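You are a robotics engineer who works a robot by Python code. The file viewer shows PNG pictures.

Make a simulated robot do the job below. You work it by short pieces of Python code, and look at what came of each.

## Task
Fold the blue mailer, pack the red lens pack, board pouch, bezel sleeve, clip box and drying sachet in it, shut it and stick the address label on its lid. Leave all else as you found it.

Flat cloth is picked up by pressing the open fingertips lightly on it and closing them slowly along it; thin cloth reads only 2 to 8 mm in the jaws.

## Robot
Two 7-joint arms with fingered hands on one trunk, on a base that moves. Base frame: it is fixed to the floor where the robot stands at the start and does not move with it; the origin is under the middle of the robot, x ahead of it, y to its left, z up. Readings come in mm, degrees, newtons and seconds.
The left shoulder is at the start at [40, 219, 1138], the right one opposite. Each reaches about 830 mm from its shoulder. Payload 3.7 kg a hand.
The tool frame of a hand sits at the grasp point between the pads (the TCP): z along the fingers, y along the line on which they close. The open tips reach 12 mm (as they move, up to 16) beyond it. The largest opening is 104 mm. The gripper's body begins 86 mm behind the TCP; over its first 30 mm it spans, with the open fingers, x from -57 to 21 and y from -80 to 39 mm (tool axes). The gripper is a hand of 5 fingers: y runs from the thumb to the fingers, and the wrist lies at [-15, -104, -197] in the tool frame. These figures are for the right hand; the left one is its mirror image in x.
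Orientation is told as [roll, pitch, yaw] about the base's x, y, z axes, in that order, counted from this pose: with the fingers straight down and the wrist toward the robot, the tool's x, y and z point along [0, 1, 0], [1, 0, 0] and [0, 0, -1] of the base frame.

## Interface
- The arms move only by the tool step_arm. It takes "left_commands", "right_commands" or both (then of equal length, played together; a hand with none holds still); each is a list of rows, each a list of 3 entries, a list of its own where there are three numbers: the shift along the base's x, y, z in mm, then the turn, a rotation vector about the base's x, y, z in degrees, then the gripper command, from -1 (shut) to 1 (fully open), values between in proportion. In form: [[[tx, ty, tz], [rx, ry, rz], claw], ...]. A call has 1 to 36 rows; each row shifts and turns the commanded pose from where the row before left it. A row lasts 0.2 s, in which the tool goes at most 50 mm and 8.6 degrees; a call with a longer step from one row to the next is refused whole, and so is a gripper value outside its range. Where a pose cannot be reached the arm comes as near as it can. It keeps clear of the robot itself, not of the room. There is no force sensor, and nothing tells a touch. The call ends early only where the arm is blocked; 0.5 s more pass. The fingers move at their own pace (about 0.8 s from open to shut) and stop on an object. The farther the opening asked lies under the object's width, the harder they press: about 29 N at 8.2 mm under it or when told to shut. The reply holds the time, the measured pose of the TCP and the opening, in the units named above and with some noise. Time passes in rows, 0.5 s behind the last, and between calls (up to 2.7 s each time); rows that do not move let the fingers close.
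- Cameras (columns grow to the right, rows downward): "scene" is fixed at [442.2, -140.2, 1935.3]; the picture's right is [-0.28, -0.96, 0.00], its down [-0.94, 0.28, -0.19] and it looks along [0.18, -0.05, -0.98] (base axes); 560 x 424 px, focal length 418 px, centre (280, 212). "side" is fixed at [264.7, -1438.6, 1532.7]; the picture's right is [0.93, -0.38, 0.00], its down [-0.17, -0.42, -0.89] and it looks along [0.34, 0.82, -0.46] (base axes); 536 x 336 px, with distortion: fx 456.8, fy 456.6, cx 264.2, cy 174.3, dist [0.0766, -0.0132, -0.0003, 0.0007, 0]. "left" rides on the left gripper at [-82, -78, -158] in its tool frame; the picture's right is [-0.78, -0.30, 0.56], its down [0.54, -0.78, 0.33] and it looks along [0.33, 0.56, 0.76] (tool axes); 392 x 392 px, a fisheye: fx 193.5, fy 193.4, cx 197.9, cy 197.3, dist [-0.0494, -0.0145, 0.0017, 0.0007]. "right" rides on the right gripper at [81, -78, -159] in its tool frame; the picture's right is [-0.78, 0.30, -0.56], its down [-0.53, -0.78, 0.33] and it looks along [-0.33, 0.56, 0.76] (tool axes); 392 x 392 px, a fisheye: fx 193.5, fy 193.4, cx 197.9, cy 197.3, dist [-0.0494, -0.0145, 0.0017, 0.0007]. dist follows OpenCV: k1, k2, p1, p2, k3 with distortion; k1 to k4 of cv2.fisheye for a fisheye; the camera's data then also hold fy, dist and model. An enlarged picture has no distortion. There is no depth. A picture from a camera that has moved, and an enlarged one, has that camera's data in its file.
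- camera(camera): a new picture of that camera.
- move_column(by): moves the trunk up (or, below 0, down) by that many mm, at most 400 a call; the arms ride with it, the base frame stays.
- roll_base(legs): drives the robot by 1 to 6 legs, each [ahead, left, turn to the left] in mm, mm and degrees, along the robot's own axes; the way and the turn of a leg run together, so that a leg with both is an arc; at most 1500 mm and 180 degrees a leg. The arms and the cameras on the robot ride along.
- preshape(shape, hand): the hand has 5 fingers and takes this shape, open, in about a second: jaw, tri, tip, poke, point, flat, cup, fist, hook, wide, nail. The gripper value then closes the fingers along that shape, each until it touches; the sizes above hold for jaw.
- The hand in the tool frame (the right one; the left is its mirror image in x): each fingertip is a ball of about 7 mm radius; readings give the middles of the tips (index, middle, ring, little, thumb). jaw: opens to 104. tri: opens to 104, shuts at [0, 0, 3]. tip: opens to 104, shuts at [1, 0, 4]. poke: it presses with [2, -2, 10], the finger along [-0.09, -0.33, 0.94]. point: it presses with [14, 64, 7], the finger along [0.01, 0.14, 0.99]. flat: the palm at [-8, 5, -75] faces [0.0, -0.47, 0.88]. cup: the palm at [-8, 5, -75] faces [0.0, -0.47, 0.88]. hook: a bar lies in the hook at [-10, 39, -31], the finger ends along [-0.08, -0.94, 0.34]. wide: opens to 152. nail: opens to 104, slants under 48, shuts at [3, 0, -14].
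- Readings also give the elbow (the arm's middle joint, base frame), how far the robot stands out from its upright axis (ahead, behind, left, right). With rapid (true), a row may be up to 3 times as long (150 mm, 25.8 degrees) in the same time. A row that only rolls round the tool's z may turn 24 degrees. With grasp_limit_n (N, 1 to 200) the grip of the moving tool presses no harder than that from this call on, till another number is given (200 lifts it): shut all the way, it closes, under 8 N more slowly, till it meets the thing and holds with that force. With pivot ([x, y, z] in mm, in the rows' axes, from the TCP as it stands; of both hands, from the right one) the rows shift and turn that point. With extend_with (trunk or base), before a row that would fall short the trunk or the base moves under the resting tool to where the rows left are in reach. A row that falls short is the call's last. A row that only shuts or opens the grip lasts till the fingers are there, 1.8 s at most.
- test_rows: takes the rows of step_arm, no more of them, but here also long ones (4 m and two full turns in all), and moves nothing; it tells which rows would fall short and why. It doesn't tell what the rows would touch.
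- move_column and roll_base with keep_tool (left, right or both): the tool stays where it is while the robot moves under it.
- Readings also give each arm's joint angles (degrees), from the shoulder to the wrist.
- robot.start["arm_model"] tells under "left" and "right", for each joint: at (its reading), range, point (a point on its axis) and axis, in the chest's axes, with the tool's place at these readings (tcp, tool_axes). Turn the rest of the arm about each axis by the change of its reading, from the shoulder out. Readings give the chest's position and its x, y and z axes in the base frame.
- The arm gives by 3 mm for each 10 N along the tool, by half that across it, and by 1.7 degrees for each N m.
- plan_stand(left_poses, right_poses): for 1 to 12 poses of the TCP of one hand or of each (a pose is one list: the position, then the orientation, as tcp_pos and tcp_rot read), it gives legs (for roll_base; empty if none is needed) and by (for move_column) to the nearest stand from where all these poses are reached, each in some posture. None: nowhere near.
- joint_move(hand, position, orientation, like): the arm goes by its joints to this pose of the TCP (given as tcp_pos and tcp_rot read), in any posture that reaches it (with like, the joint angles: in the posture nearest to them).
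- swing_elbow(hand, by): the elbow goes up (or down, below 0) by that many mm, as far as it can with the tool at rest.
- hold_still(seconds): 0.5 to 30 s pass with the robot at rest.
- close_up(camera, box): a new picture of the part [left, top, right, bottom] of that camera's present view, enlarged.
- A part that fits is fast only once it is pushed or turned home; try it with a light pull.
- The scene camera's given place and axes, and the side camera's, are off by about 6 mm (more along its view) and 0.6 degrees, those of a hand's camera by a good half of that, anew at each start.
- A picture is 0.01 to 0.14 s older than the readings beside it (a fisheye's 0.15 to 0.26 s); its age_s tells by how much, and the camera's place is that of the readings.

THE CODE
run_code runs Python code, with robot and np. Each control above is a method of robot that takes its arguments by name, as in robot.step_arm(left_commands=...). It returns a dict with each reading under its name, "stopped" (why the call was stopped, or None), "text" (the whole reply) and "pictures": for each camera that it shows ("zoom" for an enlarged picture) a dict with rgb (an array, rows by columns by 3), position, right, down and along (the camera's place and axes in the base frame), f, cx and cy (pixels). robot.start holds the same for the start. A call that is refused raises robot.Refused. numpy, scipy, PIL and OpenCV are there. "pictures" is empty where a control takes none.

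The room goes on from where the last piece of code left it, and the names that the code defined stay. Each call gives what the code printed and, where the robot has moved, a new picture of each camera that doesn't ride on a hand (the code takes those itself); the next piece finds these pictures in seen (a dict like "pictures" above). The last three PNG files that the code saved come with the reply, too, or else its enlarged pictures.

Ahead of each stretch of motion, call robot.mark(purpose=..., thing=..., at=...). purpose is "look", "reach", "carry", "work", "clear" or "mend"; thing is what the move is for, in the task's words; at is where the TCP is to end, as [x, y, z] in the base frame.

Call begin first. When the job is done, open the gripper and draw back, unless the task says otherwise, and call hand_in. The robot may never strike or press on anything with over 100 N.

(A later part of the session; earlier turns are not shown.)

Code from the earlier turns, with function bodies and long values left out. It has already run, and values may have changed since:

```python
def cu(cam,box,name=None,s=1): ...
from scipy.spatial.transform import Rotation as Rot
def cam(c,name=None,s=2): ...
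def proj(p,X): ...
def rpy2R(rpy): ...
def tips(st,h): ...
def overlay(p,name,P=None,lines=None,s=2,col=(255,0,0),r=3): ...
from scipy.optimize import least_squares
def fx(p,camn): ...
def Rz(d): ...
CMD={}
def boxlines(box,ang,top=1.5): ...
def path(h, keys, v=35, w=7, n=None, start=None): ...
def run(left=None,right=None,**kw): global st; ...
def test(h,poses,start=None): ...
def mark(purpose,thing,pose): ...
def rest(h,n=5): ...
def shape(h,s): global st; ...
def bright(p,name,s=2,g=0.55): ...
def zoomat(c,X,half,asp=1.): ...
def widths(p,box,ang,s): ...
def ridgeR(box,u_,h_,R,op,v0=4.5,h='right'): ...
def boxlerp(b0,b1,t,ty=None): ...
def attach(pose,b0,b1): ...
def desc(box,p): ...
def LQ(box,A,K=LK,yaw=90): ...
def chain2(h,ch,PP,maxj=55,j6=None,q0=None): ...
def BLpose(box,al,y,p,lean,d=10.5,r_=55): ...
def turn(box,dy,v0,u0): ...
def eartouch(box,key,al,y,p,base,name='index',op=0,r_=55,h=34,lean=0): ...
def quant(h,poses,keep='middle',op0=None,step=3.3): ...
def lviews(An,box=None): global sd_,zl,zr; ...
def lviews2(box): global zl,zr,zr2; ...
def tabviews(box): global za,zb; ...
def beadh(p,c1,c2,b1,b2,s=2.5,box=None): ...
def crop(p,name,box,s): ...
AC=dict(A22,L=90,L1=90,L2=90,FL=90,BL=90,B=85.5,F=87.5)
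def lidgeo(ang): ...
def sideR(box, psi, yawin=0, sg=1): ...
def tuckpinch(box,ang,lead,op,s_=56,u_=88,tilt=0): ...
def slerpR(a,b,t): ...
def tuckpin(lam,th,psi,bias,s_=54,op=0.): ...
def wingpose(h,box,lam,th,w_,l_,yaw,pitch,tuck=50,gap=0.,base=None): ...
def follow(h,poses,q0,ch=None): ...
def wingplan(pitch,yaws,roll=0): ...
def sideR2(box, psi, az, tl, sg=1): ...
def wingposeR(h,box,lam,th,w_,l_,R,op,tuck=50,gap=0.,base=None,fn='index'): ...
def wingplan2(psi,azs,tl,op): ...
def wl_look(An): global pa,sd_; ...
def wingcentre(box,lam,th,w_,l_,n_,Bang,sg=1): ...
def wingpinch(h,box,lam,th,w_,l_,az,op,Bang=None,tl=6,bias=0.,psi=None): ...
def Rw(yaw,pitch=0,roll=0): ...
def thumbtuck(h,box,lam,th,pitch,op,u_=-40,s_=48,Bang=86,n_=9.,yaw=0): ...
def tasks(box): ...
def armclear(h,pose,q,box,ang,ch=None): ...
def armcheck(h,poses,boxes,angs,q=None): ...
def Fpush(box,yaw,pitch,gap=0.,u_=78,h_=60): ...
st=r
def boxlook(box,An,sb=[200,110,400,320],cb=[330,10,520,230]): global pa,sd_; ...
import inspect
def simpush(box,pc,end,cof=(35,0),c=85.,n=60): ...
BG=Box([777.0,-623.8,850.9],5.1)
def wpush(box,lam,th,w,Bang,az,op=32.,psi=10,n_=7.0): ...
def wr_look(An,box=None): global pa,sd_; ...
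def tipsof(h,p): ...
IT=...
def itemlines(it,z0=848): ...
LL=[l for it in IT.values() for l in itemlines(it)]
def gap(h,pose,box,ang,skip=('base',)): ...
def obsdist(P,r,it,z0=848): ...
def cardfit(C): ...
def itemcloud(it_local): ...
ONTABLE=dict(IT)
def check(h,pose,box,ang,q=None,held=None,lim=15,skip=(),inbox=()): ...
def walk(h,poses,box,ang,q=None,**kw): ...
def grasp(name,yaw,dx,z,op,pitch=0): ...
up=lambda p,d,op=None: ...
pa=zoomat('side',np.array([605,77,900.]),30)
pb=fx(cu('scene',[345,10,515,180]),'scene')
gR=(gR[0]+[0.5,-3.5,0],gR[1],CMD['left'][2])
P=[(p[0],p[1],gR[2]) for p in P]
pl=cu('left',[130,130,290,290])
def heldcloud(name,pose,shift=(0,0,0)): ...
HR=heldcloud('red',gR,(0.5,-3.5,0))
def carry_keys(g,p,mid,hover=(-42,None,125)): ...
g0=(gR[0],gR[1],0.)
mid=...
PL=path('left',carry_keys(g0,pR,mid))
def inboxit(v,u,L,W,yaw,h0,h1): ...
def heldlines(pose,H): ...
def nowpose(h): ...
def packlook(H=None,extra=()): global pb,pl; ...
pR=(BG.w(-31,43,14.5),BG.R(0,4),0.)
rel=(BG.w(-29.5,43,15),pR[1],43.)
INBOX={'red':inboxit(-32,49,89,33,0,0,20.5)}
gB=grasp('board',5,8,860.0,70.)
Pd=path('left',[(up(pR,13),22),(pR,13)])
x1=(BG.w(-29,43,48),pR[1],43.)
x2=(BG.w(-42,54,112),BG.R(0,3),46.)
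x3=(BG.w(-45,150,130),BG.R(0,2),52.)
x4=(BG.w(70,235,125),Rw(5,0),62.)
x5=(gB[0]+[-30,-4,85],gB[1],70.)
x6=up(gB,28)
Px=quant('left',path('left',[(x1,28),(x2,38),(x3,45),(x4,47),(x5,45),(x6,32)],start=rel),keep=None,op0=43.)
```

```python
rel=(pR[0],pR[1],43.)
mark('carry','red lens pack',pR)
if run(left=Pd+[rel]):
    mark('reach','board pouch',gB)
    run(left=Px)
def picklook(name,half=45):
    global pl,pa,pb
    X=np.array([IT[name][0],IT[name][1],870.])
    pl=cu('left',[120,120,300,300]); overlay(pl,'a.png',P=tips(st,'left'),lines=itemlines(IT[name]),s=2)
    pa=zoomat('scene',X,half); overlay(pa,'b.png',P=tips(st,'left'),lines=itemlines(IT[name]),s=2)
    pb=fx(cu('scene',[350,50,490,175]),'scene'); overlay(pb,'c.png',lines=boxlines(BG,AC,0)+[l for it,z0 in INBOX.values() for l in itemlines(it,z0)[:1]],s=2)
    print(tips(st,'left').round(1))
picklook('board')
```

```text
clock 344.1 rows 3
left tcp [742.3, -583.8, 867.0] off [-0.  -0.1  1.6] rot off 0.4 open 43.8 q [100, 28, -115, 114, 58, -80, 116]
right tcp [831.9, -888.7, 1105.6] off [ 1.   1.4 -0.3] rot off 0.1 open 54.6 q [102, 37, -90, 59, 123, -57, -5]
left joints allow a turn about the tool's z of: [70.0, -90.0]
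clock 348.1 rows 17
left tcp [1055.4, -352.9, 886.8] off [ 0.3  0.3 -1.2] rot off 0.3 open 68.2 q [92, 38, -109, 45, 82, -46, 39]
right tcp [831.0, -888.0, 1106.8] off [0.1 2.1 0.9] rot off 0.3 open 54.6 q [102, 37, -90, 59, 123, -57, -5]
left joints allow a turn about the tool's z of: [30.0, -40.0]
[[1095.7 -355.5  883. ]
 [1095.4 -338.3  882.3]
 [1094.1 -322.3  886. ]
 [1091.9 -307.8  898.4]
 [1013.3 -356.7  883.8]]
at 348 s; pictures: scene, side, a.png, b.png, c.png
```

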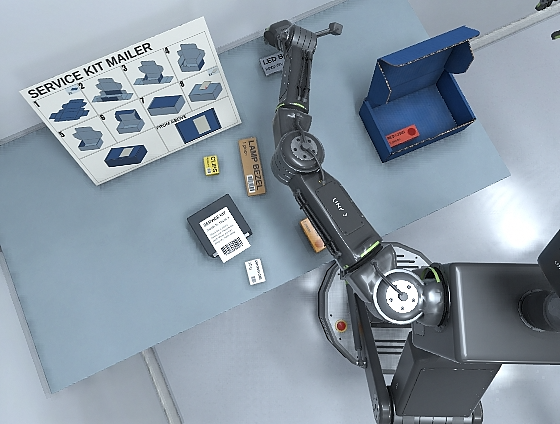

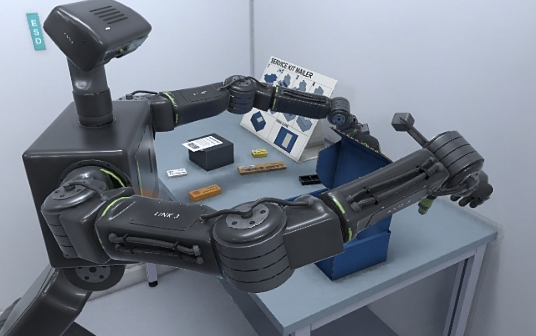

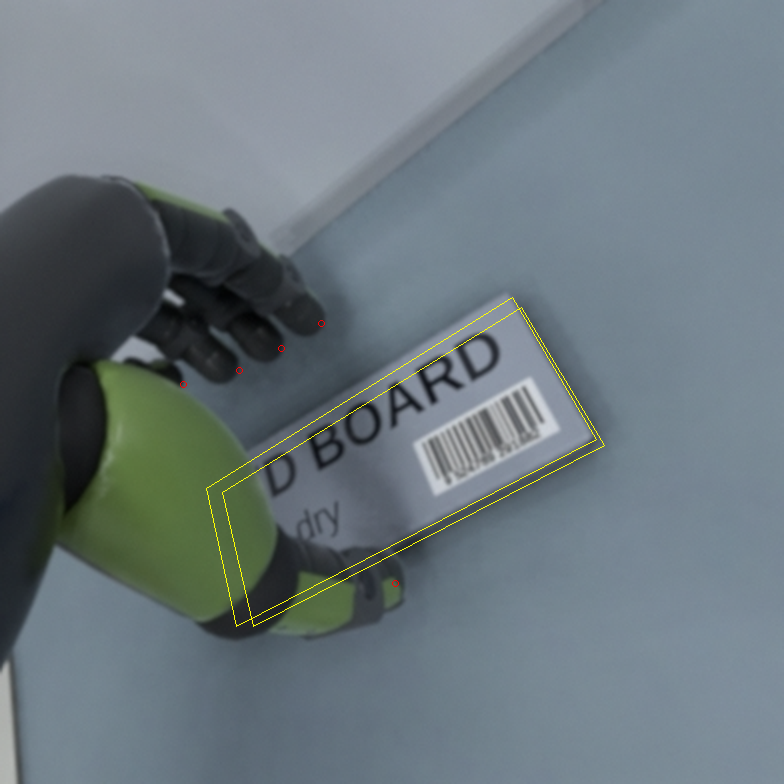

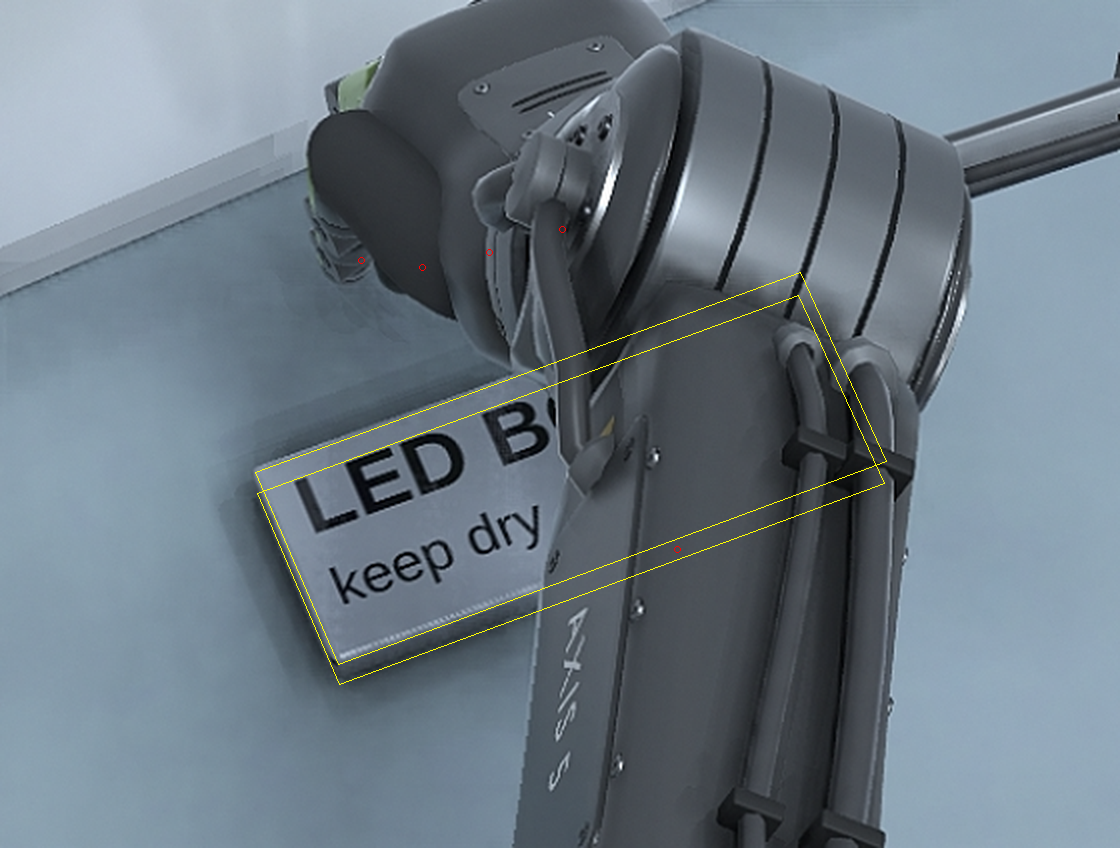

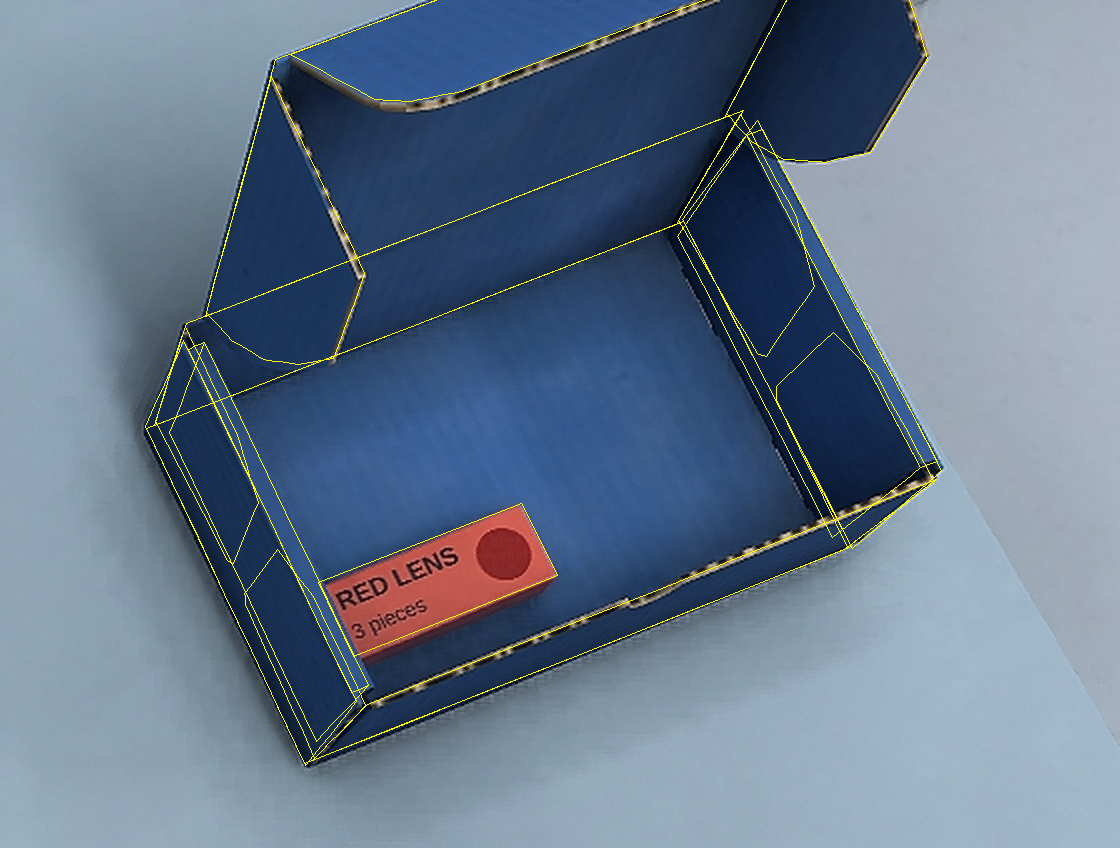

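```python
gB=(gB[0]+[-0.5,0,0.3],gB[1],CMD['left'][2])
P=path('left',[(up(gB,11),18),(gB,11)]); P=[(p[0],p[1],gB[2]) for p in P]
run(left=P+[(gB[0],gB[1],0.)],grasp_limit_n=15)
print(tips(st,'left').round(1))
pl=cu('left',[120,120,300,300]); overlay(pl,'a.png',P=tips(st,'left'),lines=itemlines(IT['board']),s=2)
HB=heldcloud('board',gB,(0,-2,0)); ONTABLE.pop('board',None)
def opx(P,op): return [(p[0],p[1],op) for p in P]
pB=(BG.w(11,-27,13),BG.R(-3,0),0.)
print(BG.l(pB[0]+HB@pB[1].T).min(0),BG.l(pB[0]+HB@pB[1].T).max(0))
g0=(gB[0],gB[1],0.)
keys=[(up(g0,30),16),((g0[0]+[-30,-2,85],g0[1],0.),36),((BG.w(70,245,122),Rw(5,0),0.),46),((BG.w(-45,165,128),BG.R(-2,0),0.),46),((BG.w(-50,30,122),pB[1],0.),44),((BG.w(-22,-22,98),pB[1],0.),36),((BG.w(7,-27,48),pB[1],0.),28)]
PL=path('left',keys)
q=walk('left',opx(PL+[pB],50.)+[(pB[0],pB[1],60.)],BG,AC,held=HB,lim=25,inbox=INBOX)
test('left',PL+[pB])
```

```text
clock 350.0 rows 3
left tcp [1055.3, -353.6, 862.6] off [ 0.7 -0.4  2.3] rot off 0.3 open 49.0 q [88, 37, -109, 43, 81, -44, 39]
right tcp [831.3, -888.3, 1106.3] off [0.4 1.8 0.4] rot off 0.4 open 54.6 q [102, 37, -90, 59, 123, -57, -5]
left joints allow a turn about the tool's z of: [30.0, -40.0]
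[[1086.4 -356.6  857.9]
 [1082.7 -339.9  858.7]
 [1079.8 -324.1  862.3]
 [1094.9 -306.8  874.4]
 [1021.2 -356.6  859.1]]
[-17.3 -89.3   0.7] [40.6 47.2  9.7]
[1055, -353, 872] 50 [90, 37, -112, 43, 83, -44, 39] 35 table:middleN 10
[1055, -353, 889] 50 [92, 37, -112, 44, 84, -46, 39] 35 
[1046, -354, 918] 50 [97, 40, -113, 50, 82, -49, 41] 34 
[1025, -355, 945] 50 [102, 44, -114, 60, 79, -53, 46] 33 
[996, -357, 954] 50 [105, 49, -115, 71, 75, -55, 53] 32 
[955, -360, 961] 50 [110, 55, -116, 84, 70, -59, 60] 31 
[908, -363, 966] 50 [114, 60, -118, 98, 67, -64, 68] 29 
[862, -368, 970] 50 [118, 64, -121, 109, 64, -68, 74] 26 
[822, -374, 973] 50 [121, 67, -122, 118, 63, -72, 79] 25 
[781, -391, 976] 50 [121, 67, -119, 127, 62, -78, 85] 17 
[742, -420, 978] 50 [114, 64, -110, 134, 62, -85, 93] 10 
[719, -453, 979] 50 [119, 56, -115, 136, 64, -85, 102] 8 
[718, -488, 979] 50 [122, 47, -118, 133, 67, -83, 108] 11 
[719, -531, 977] 50 [123, 37, -119, 128, 70, -80, 113] 16 WL:middle 15
[722, -573, 975] 50 [123, 27, -120, 122, 73, -77, 115] 22 
[727, -607, 971] 50 [119, 22, -116, 116, 73, -79, 115] 28 
[744, -638, 960] 50 [114, 18, -114, 108, 71, -80, 112] 33 F:thumbN 22
[761, -648, 944] 50 [111, 17, -115, 103, 69, -78, 110] 32 F:thumbN 23
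[775, -650, 924] 50 [108, 16, -116, 101, 66, -76, 110] 31 
[786, -650, 899] 50 [105, 16, -117, 98, 64, -75, 109] 30 B:middle 19 | lid:middle 18 | R2:ITEM 24 | red:ITEM 15
[790, -650, 864] 50 [100, 16, -118, 96, 59, -73, 111] 29 base:middleN -1 | B:middle 10 | lid:middle 19 | R2:ITEM 24 | red:ITEM 3 | table:middleN 2
[790, -650, 864] 60 [100, 16, -118, 96, 59, -73, 111] 29 base:middleN -1 | B:middle 8 | lid:middle 17 | R2:ITEM 24 | red:ITEM 3 | table:middleN 2
every row is in reach
left fingertips at the last pose, as now bent (base frame): [[820.0, -654.0, 860.0], [819.0, -637.0, 860.0], [817.0, -620.0, 864.0], [831.0, -605.0, 876.0], [755.0, -650.0, 861.0]]
at 350 s; pictures: scene, side, a.png
```

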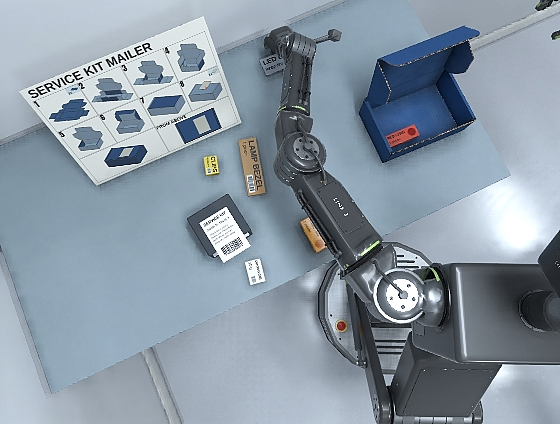

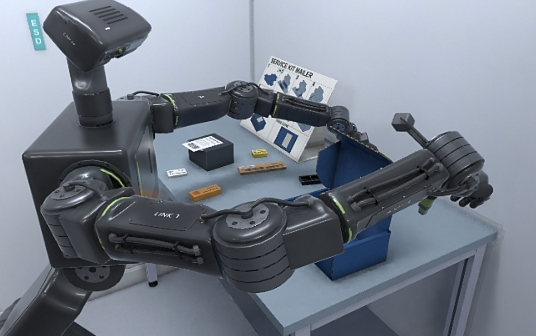

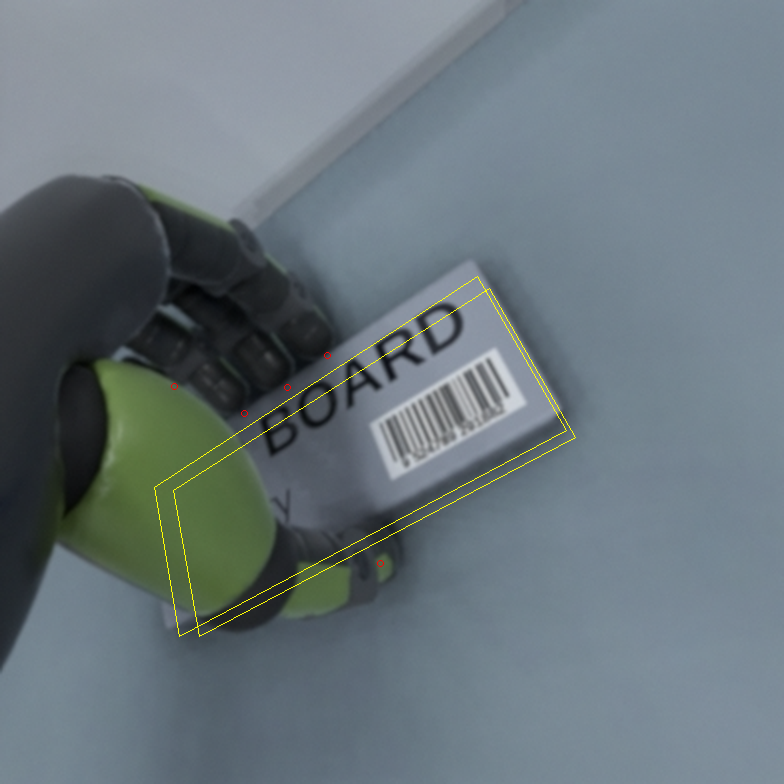

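```python
pl=cu('left',[165,165,235,235]); bright(pl,'a.png',2.5,0.6)
pl2=cu('left',[175,215,245,285]); bright(pl2,'b.png',2.5,0.6)
rest('left')
pz=zoomat('scene',np.array([1054,-320,860.]),25); bright(pz,'c.png',2,0.6)
```

```text
left pos [1056.5 -354.5  862.6] sd [0. 0. 0.] off [ 1.9 -1.3  2.3] rot [-0.28, -0.04, -0.01]
at 350 s; pictures: a.png, b.png, c.png
```

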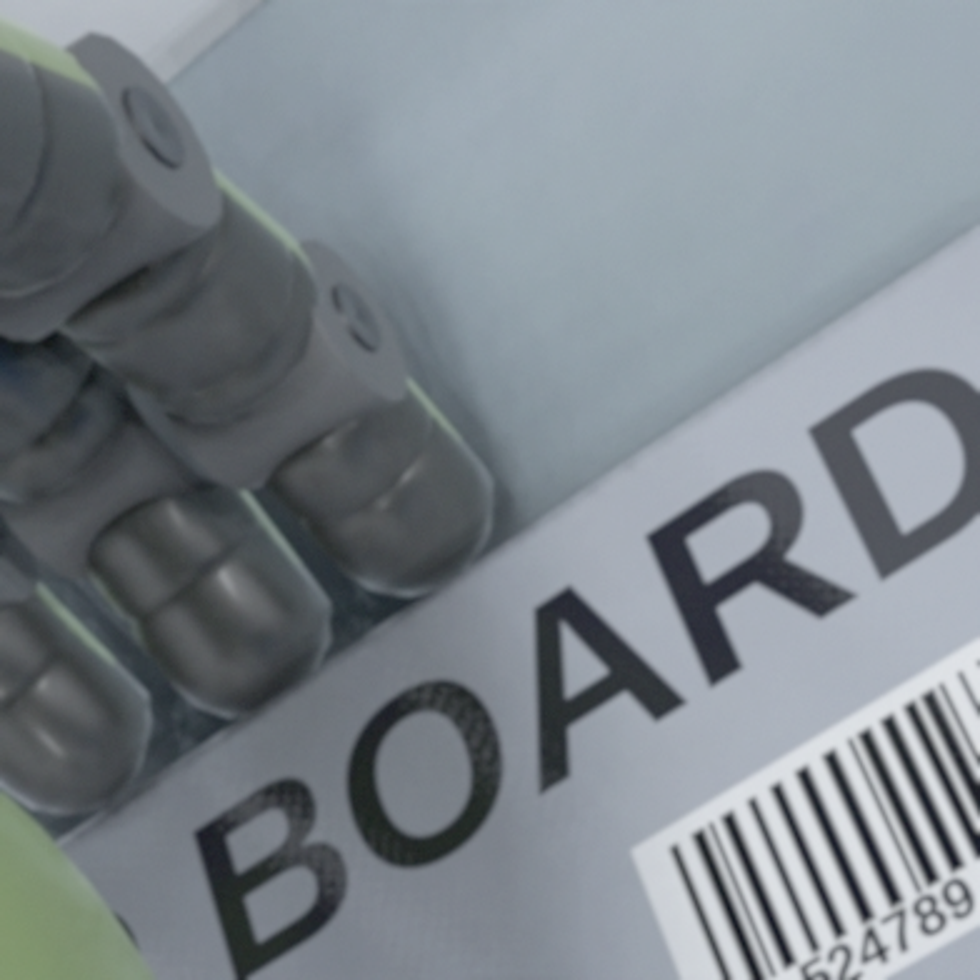

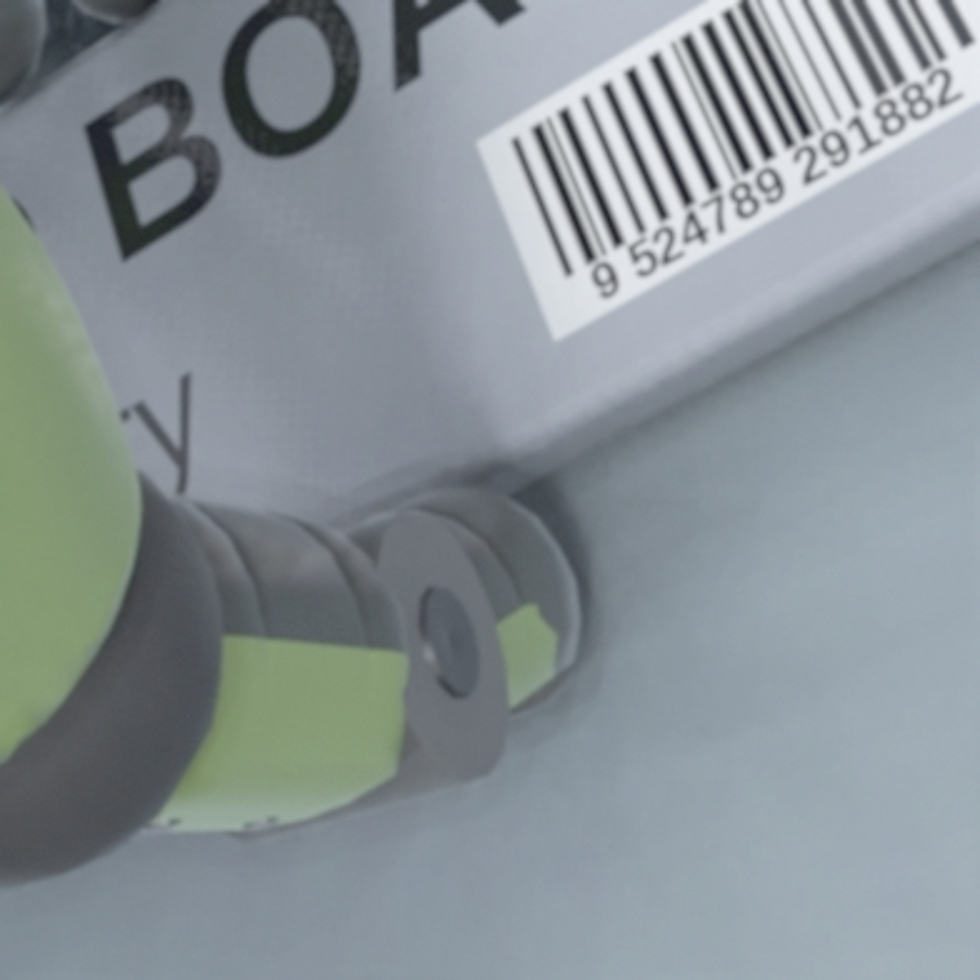

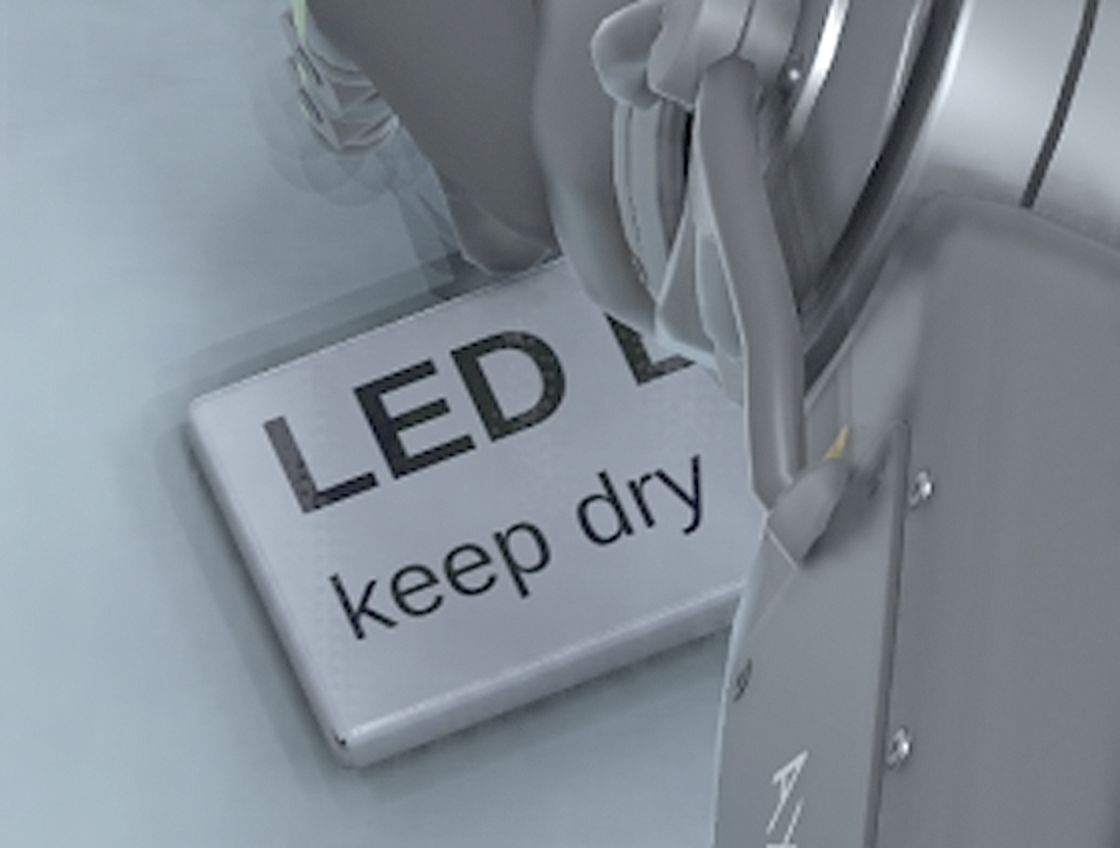

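```python
mark('carry','board pouch',pB)
run(left=PL[:2])
pl=cu('left',[120,120,300,300]); overlay(pl,'a.png',P=tips(st,'left'),lines=heldlines(nowpose('left'),HB),s=2)
pz=zoomat('scene',np.array([1054,-320,880.]),30); overlay(pz,'b.png',lines=heldlines(nowpose('left'),HB),s=2)
print(np.array(st['left_fingertips']))
```

```text
clock 351.2 rows 2
left tcp [1055.1, -352.3, 888.4] off [ 0.5  0.9 -0.3] rot off 0.3 open 39.4 q [92, 38, -110, 45, 82, -46, 39]
right tcp [832.0, -886.7, 1105.8] off [ 1.1  3.4 -0.1] rot off 0.4 open 54.6 q [102, 37, -90, 59, 123, -57, -5]
left joints allow a turn about the tool's z of: [30.0, -40.0]
[[ -6.2  24.9   3.5]
 [ 11.   25.4   4. ]
 [ 27.4  22.8  -1.3]
 [ 42.6  37.9 -12.4]
 [ -0.2 -28.1   2.9]]
at 351 s; pictures: scene, side, a.png, b.png
```

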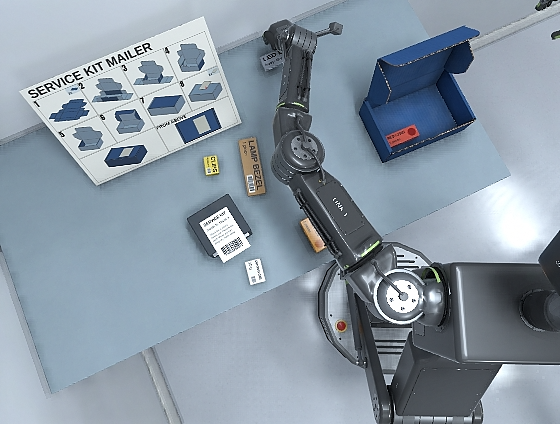

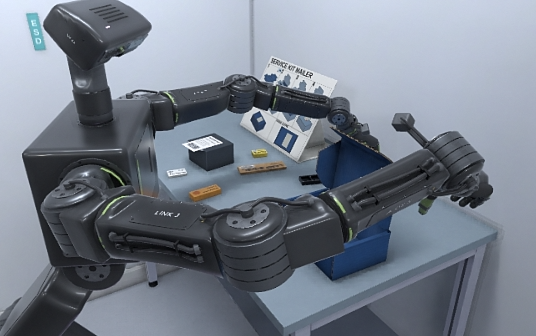

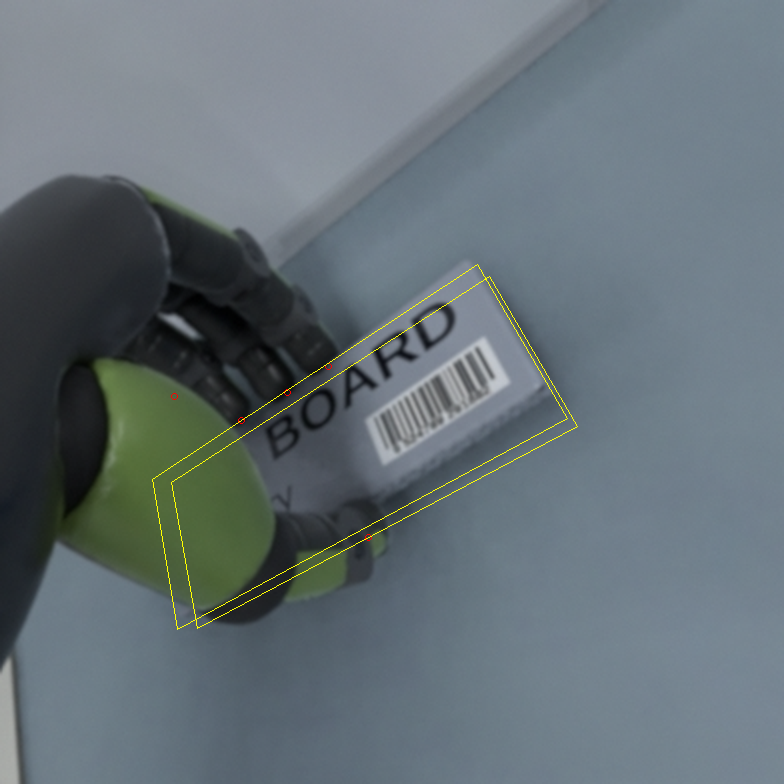

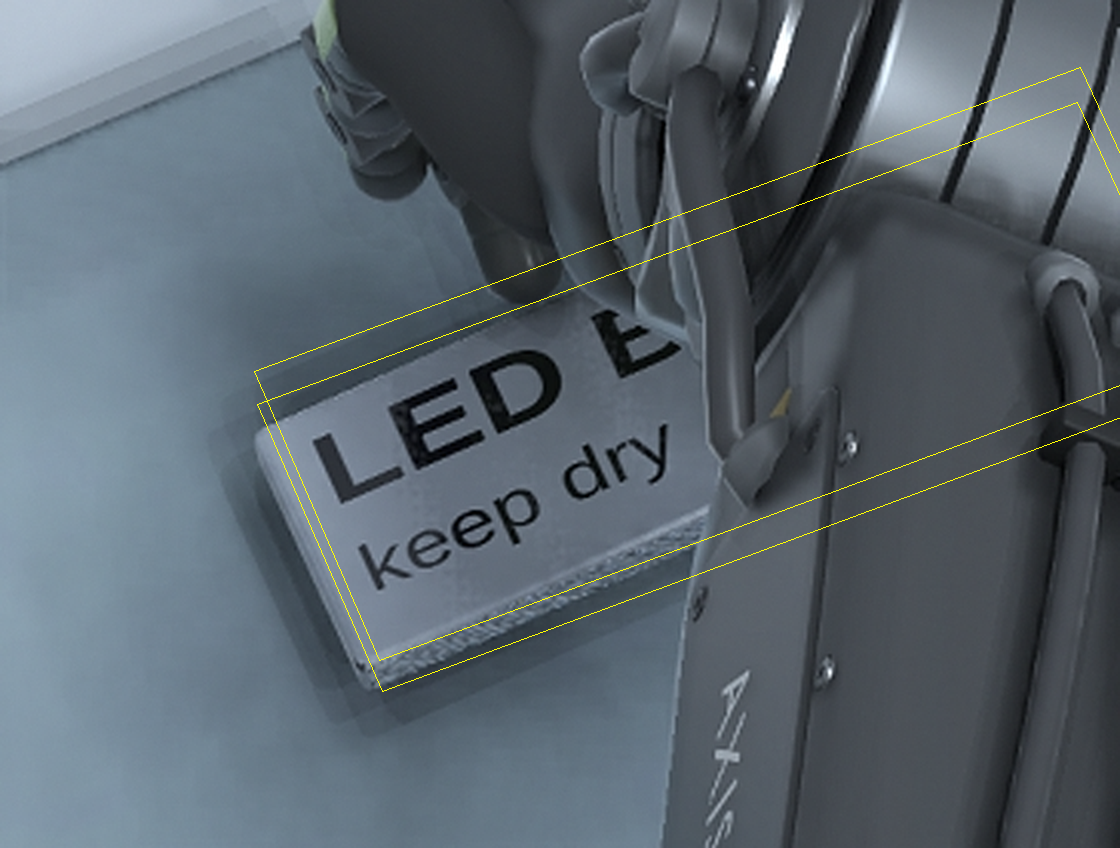

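```python
def fititem(obs,dims,x0):
    L,W,T=dims
    def pose(x): return x[:3],Rz(x[3])@Rot.from_euler('xy',x[4:6],degrees=True).as_matrix()
    def f(x):
        C,R=pose(x); r=[]
        for p,u,v,c in obs:
            X=C+R@(np.array(c)*[L/2,W/2,T/2]); r+=list((proj(p,X)[0]-[u/2,v/2])*np.linalg.norm(X-p['position'])/p['f'])
        return np.array(r)
    so=least_squares(f,x0); print(so.x.round(1),so.fun.round(1)); return pose(so.x)
# item axes: x long (toward -y), y toward +x (far)
C_,R_=fititem([(pz,257,430,(-1,1,1)),(pz,358,664,(-1,-1,1)),(pl,467+10,263+10,(1,1,1)),(pl,541+10,385+12,(1,-1,1)),(pl,175+10,612+10,(-1,-1,1))],(134,51,10),[1054,-345,880,-85,0,0])
for c in [(1,1,1),(1,1,-1),(1,-1,1),(1,-1,-1),(-1,1,1),(-1,1,-1),(-1,-1,1),(-1,-1,-1)]: print(c,(C_+R_@(np.array(c)*[67,25.5,5])).round(1))
print(tips(st,'left').round(1))
pl1=cu('left',[165,150,265,270]); bright(pl1,'a.png',2.5,0.6)
pr=cam('right'); u,v=proj(pr,np.array([1054,-345,875.]))[0]; print(u,v); 
ps=zoomat('side',np.array([1054,-345,880.]),30); bright(ps,'b.png',2)
```

```text
[1056.8 -345.1  873.1  -83.9  -14.2   -3.6] [-1.3  0.2  1.4  0.1  0.9 -0.7 -0.9  0.7 -0.2 -0.3]
(1, 1, 1) [1089.7 -409.   875.9]
(1, 1, -1) [1087.3 -409.8  866.2]
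(1, -1, 1) [1040.5 -413.4  888.4]
(1, -1, -1) [1038.1 -414.3  878.8]
(-1, 1, 1) [1075.5 -276.   867.4]
(-1, 1, -1) [1073.1 -276.9  857.8]
(-1, -1, 1) [1026.3 -280.4  880. ]
(-1, -1, -1) [1023.9 -281.3  870.3]
[[1080.4 -356.3  884.8]
 [1079.4 -339.1  884.3]
 [1075.4 -323.   889.5]
 [1089.2 -306.5  900.5]
 [1027.1 -355.   885.6]]
79.10045333400328 144.17770019195694
at 351 s; pictures: a.png, b.png
```

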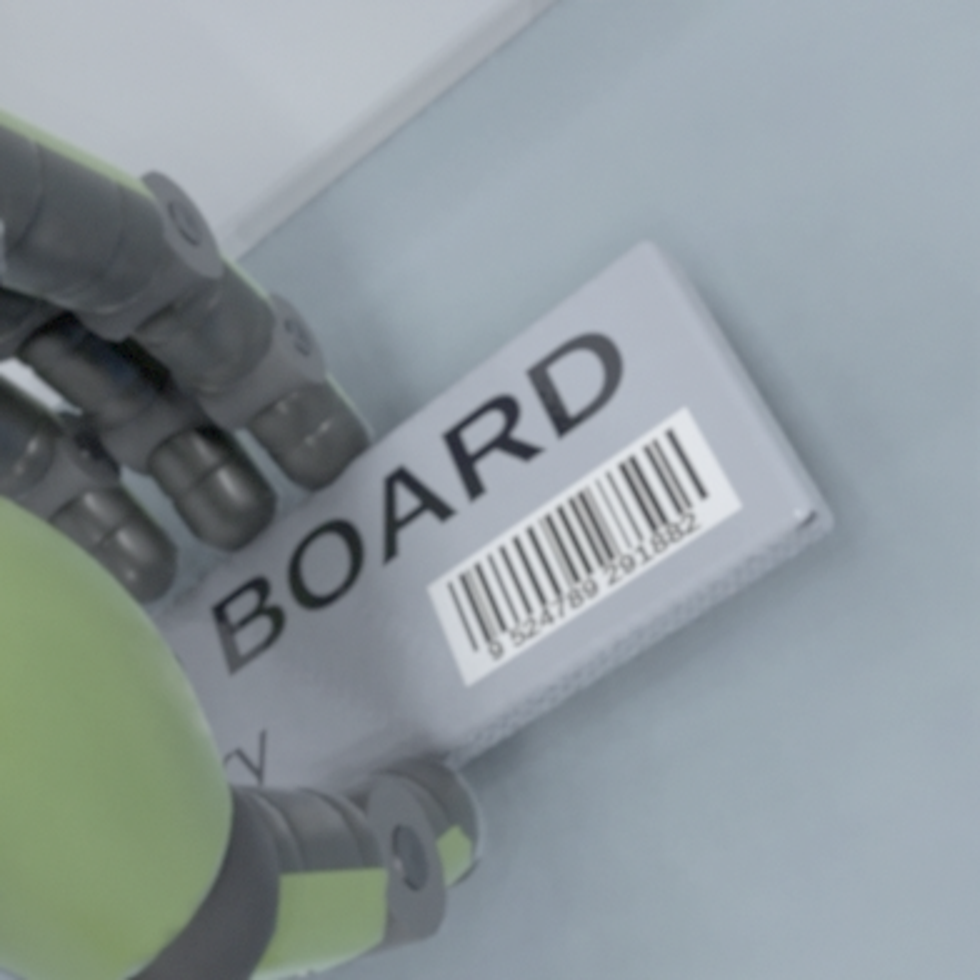

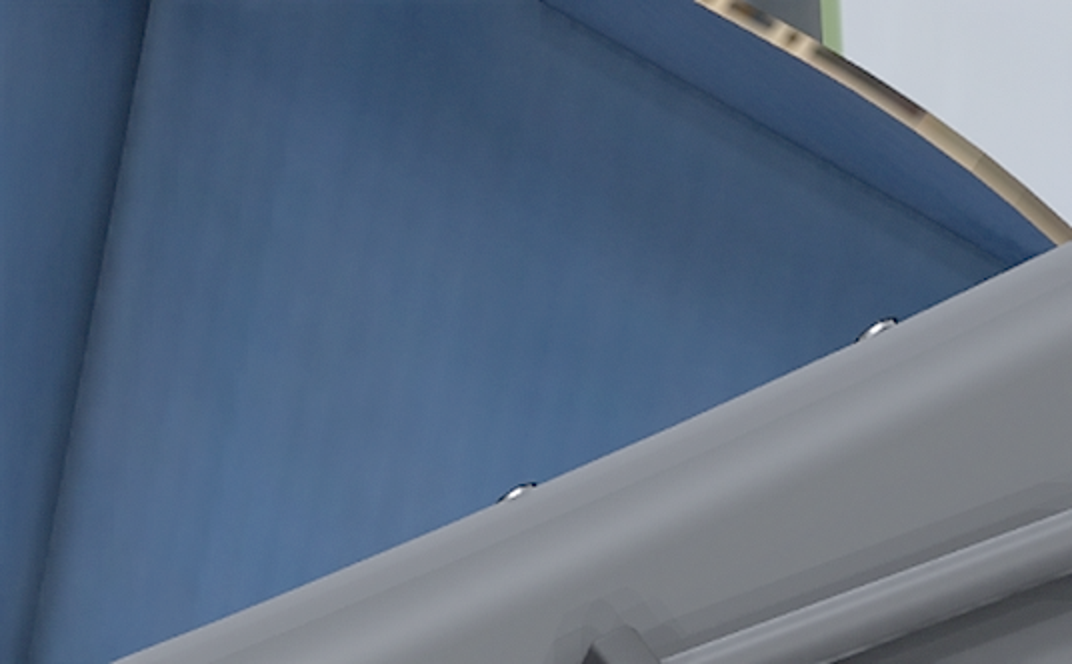

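```python
c=CMD['left']; dn=(np.r_[c[0][:2],868.5],c[1],0.)
mark('mend','board pouch',dn)
run(left=[(np.r_[c[0][:2],876],c[1],0.),dn,(dn[0],dn[1],68.)])
shape('tri','left') if list(inspect.signature(shape).parameters)[0]!='h' else shape('left','tri')
print(np.array(st['left_fingertips']),st['left_opening'],CMD['left'][2])
picklook('board')
```

```text
clock 353.2 rows 3
left tcp [1055.4, -352.6, 868.3] off [ 0.8  0.6 -0.2] rot off 0.3 open 66.3 q [90, 38, -109, 44, 81, -45, 39]
right tcp [832.0, -886.9, 1106.0] off [1.1 3.2 0.1] rot off 0.4 open 54.6 q [103, 37, -90, 58, 123, -58, -5]
left joints allow a turn about the tool's z of: [30.0, -40.0]
None [[-8.4, 58.3, 2.5], [8.6, 58.9, 3.9], [24.9, -8.2, -50.5], [36.0, -9.0, -56.5], [0.1, -58.7, 2.2]] 96.2
[[ -8.4  58.3   2.5]
 [  8.6  58.9   3.9]
 [ 24.9  -8.2 -50.5]
 [ 36.   -9.  -56.5]
 [  0.1 -58.7   2.2]] 96.2 104.0
[[1113.3 -356.1  865.6]
 [1112.4 -339.1  864.2]
 [1044.3 -328.5  918.7]
 [1042.6 -317.5  924.7]
 [ 996.  -357.8  866.3]]
at 354 s; pictures: scene, side, a.png, b.png, c.png
```

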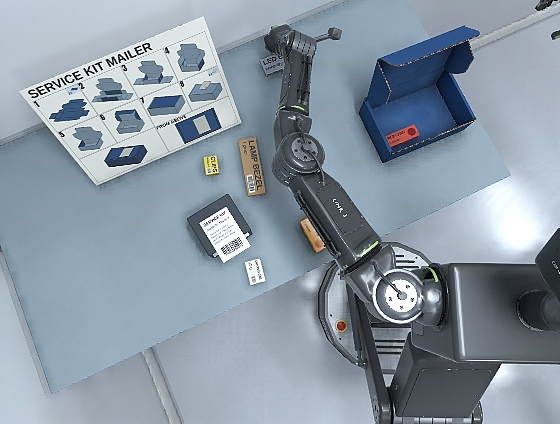

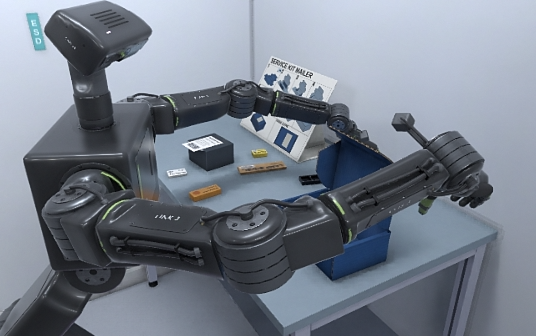

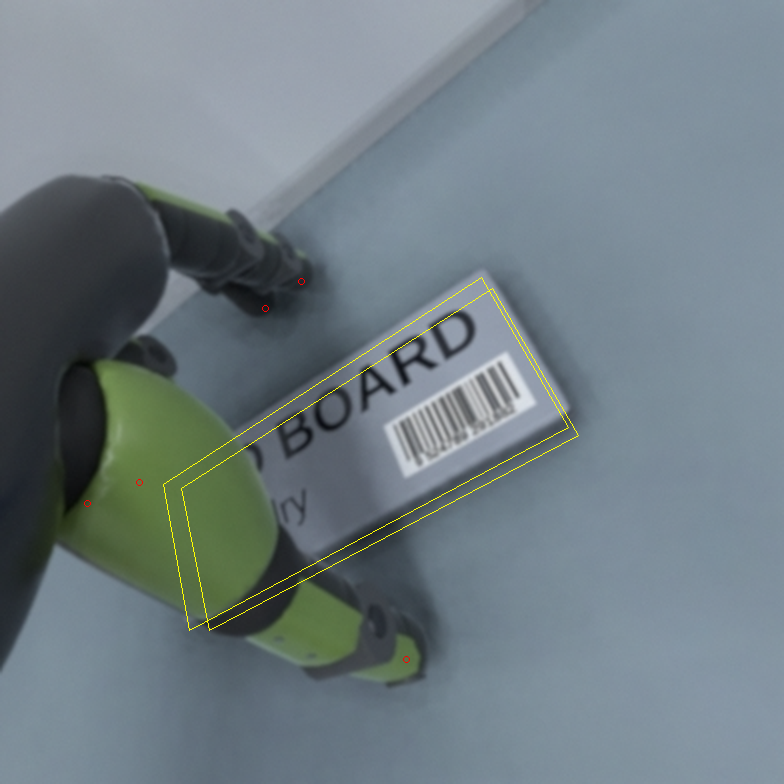

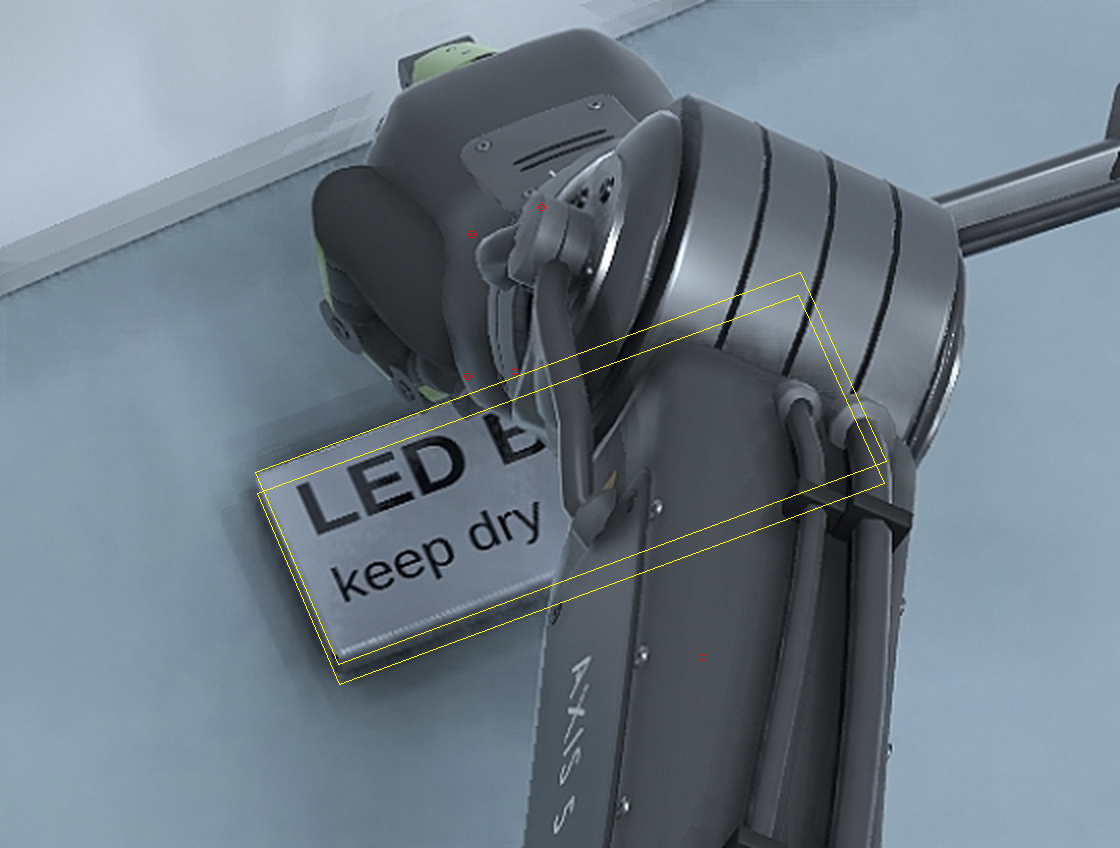

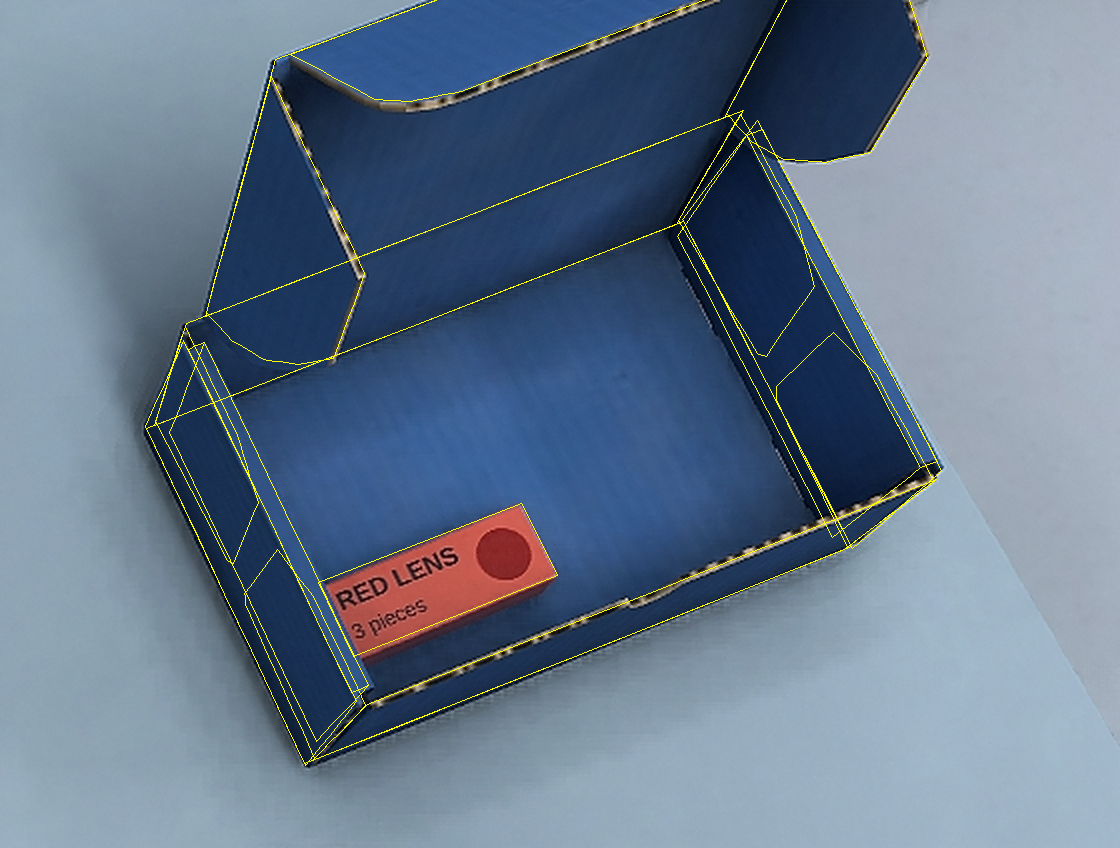

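```python
gB=(np.array([1055.0,-346.5,859.3]),Rw(5,-1.5),62.)
mark('mend','board pouch',gB)
run(left=[(gB[0]+[0,-2,7],gB[1],76.),(gB[0]+[0,0,3],gB[1],62.),gB,(gB[0],gB[1],0.)],grasp_limit_n=6)
print(tips(st,'left').round(1),np.array(st['left_fingertips']))
pl=cu('left',[120,120,300,300]); overlay(pl,'a.png',P=tips(st,'left'),lines=itemlines(IT['board']),s=2)
pl1=cu('left',[165,150,265,270]); bright(pl1,'b.png',2.5,0.6)
```

```text
clock 356.3 rows 4
left tcp [1054.7, -346.3, 861.6] off [-0.3  0.2  2.3] rot off 0.3 open 46.7 q [90, 39, -110, 46, 79, -43, 42]
right tcp [831.5, -887.2, 1106.0] off [0.6 2.9 0.1] rot off 0.4 open 54.6 q [103, 37, -90, 58, 123, -58, -5]
left joints allow a turn about the tool's z of: [30.0, -40.0]
[[1085.6 -352.7  858.4]
 [1083.9 -333.9  860.2]
 [1043.4 -322.5  925.5]
 [1042.9 -311.3  931.2]
 [1024.4 -348.5  858. ]] [[ -9.1  30.1   4. ]
 [  9.8  30.1   2.1]
 [ 24.4  -7.6 -64.2]
 [ 35.5  -6.9 -70. ]
 [  0.5 -30.5   2.9]]
at 356 s; pictures: scene, side, a.png, b.png
```

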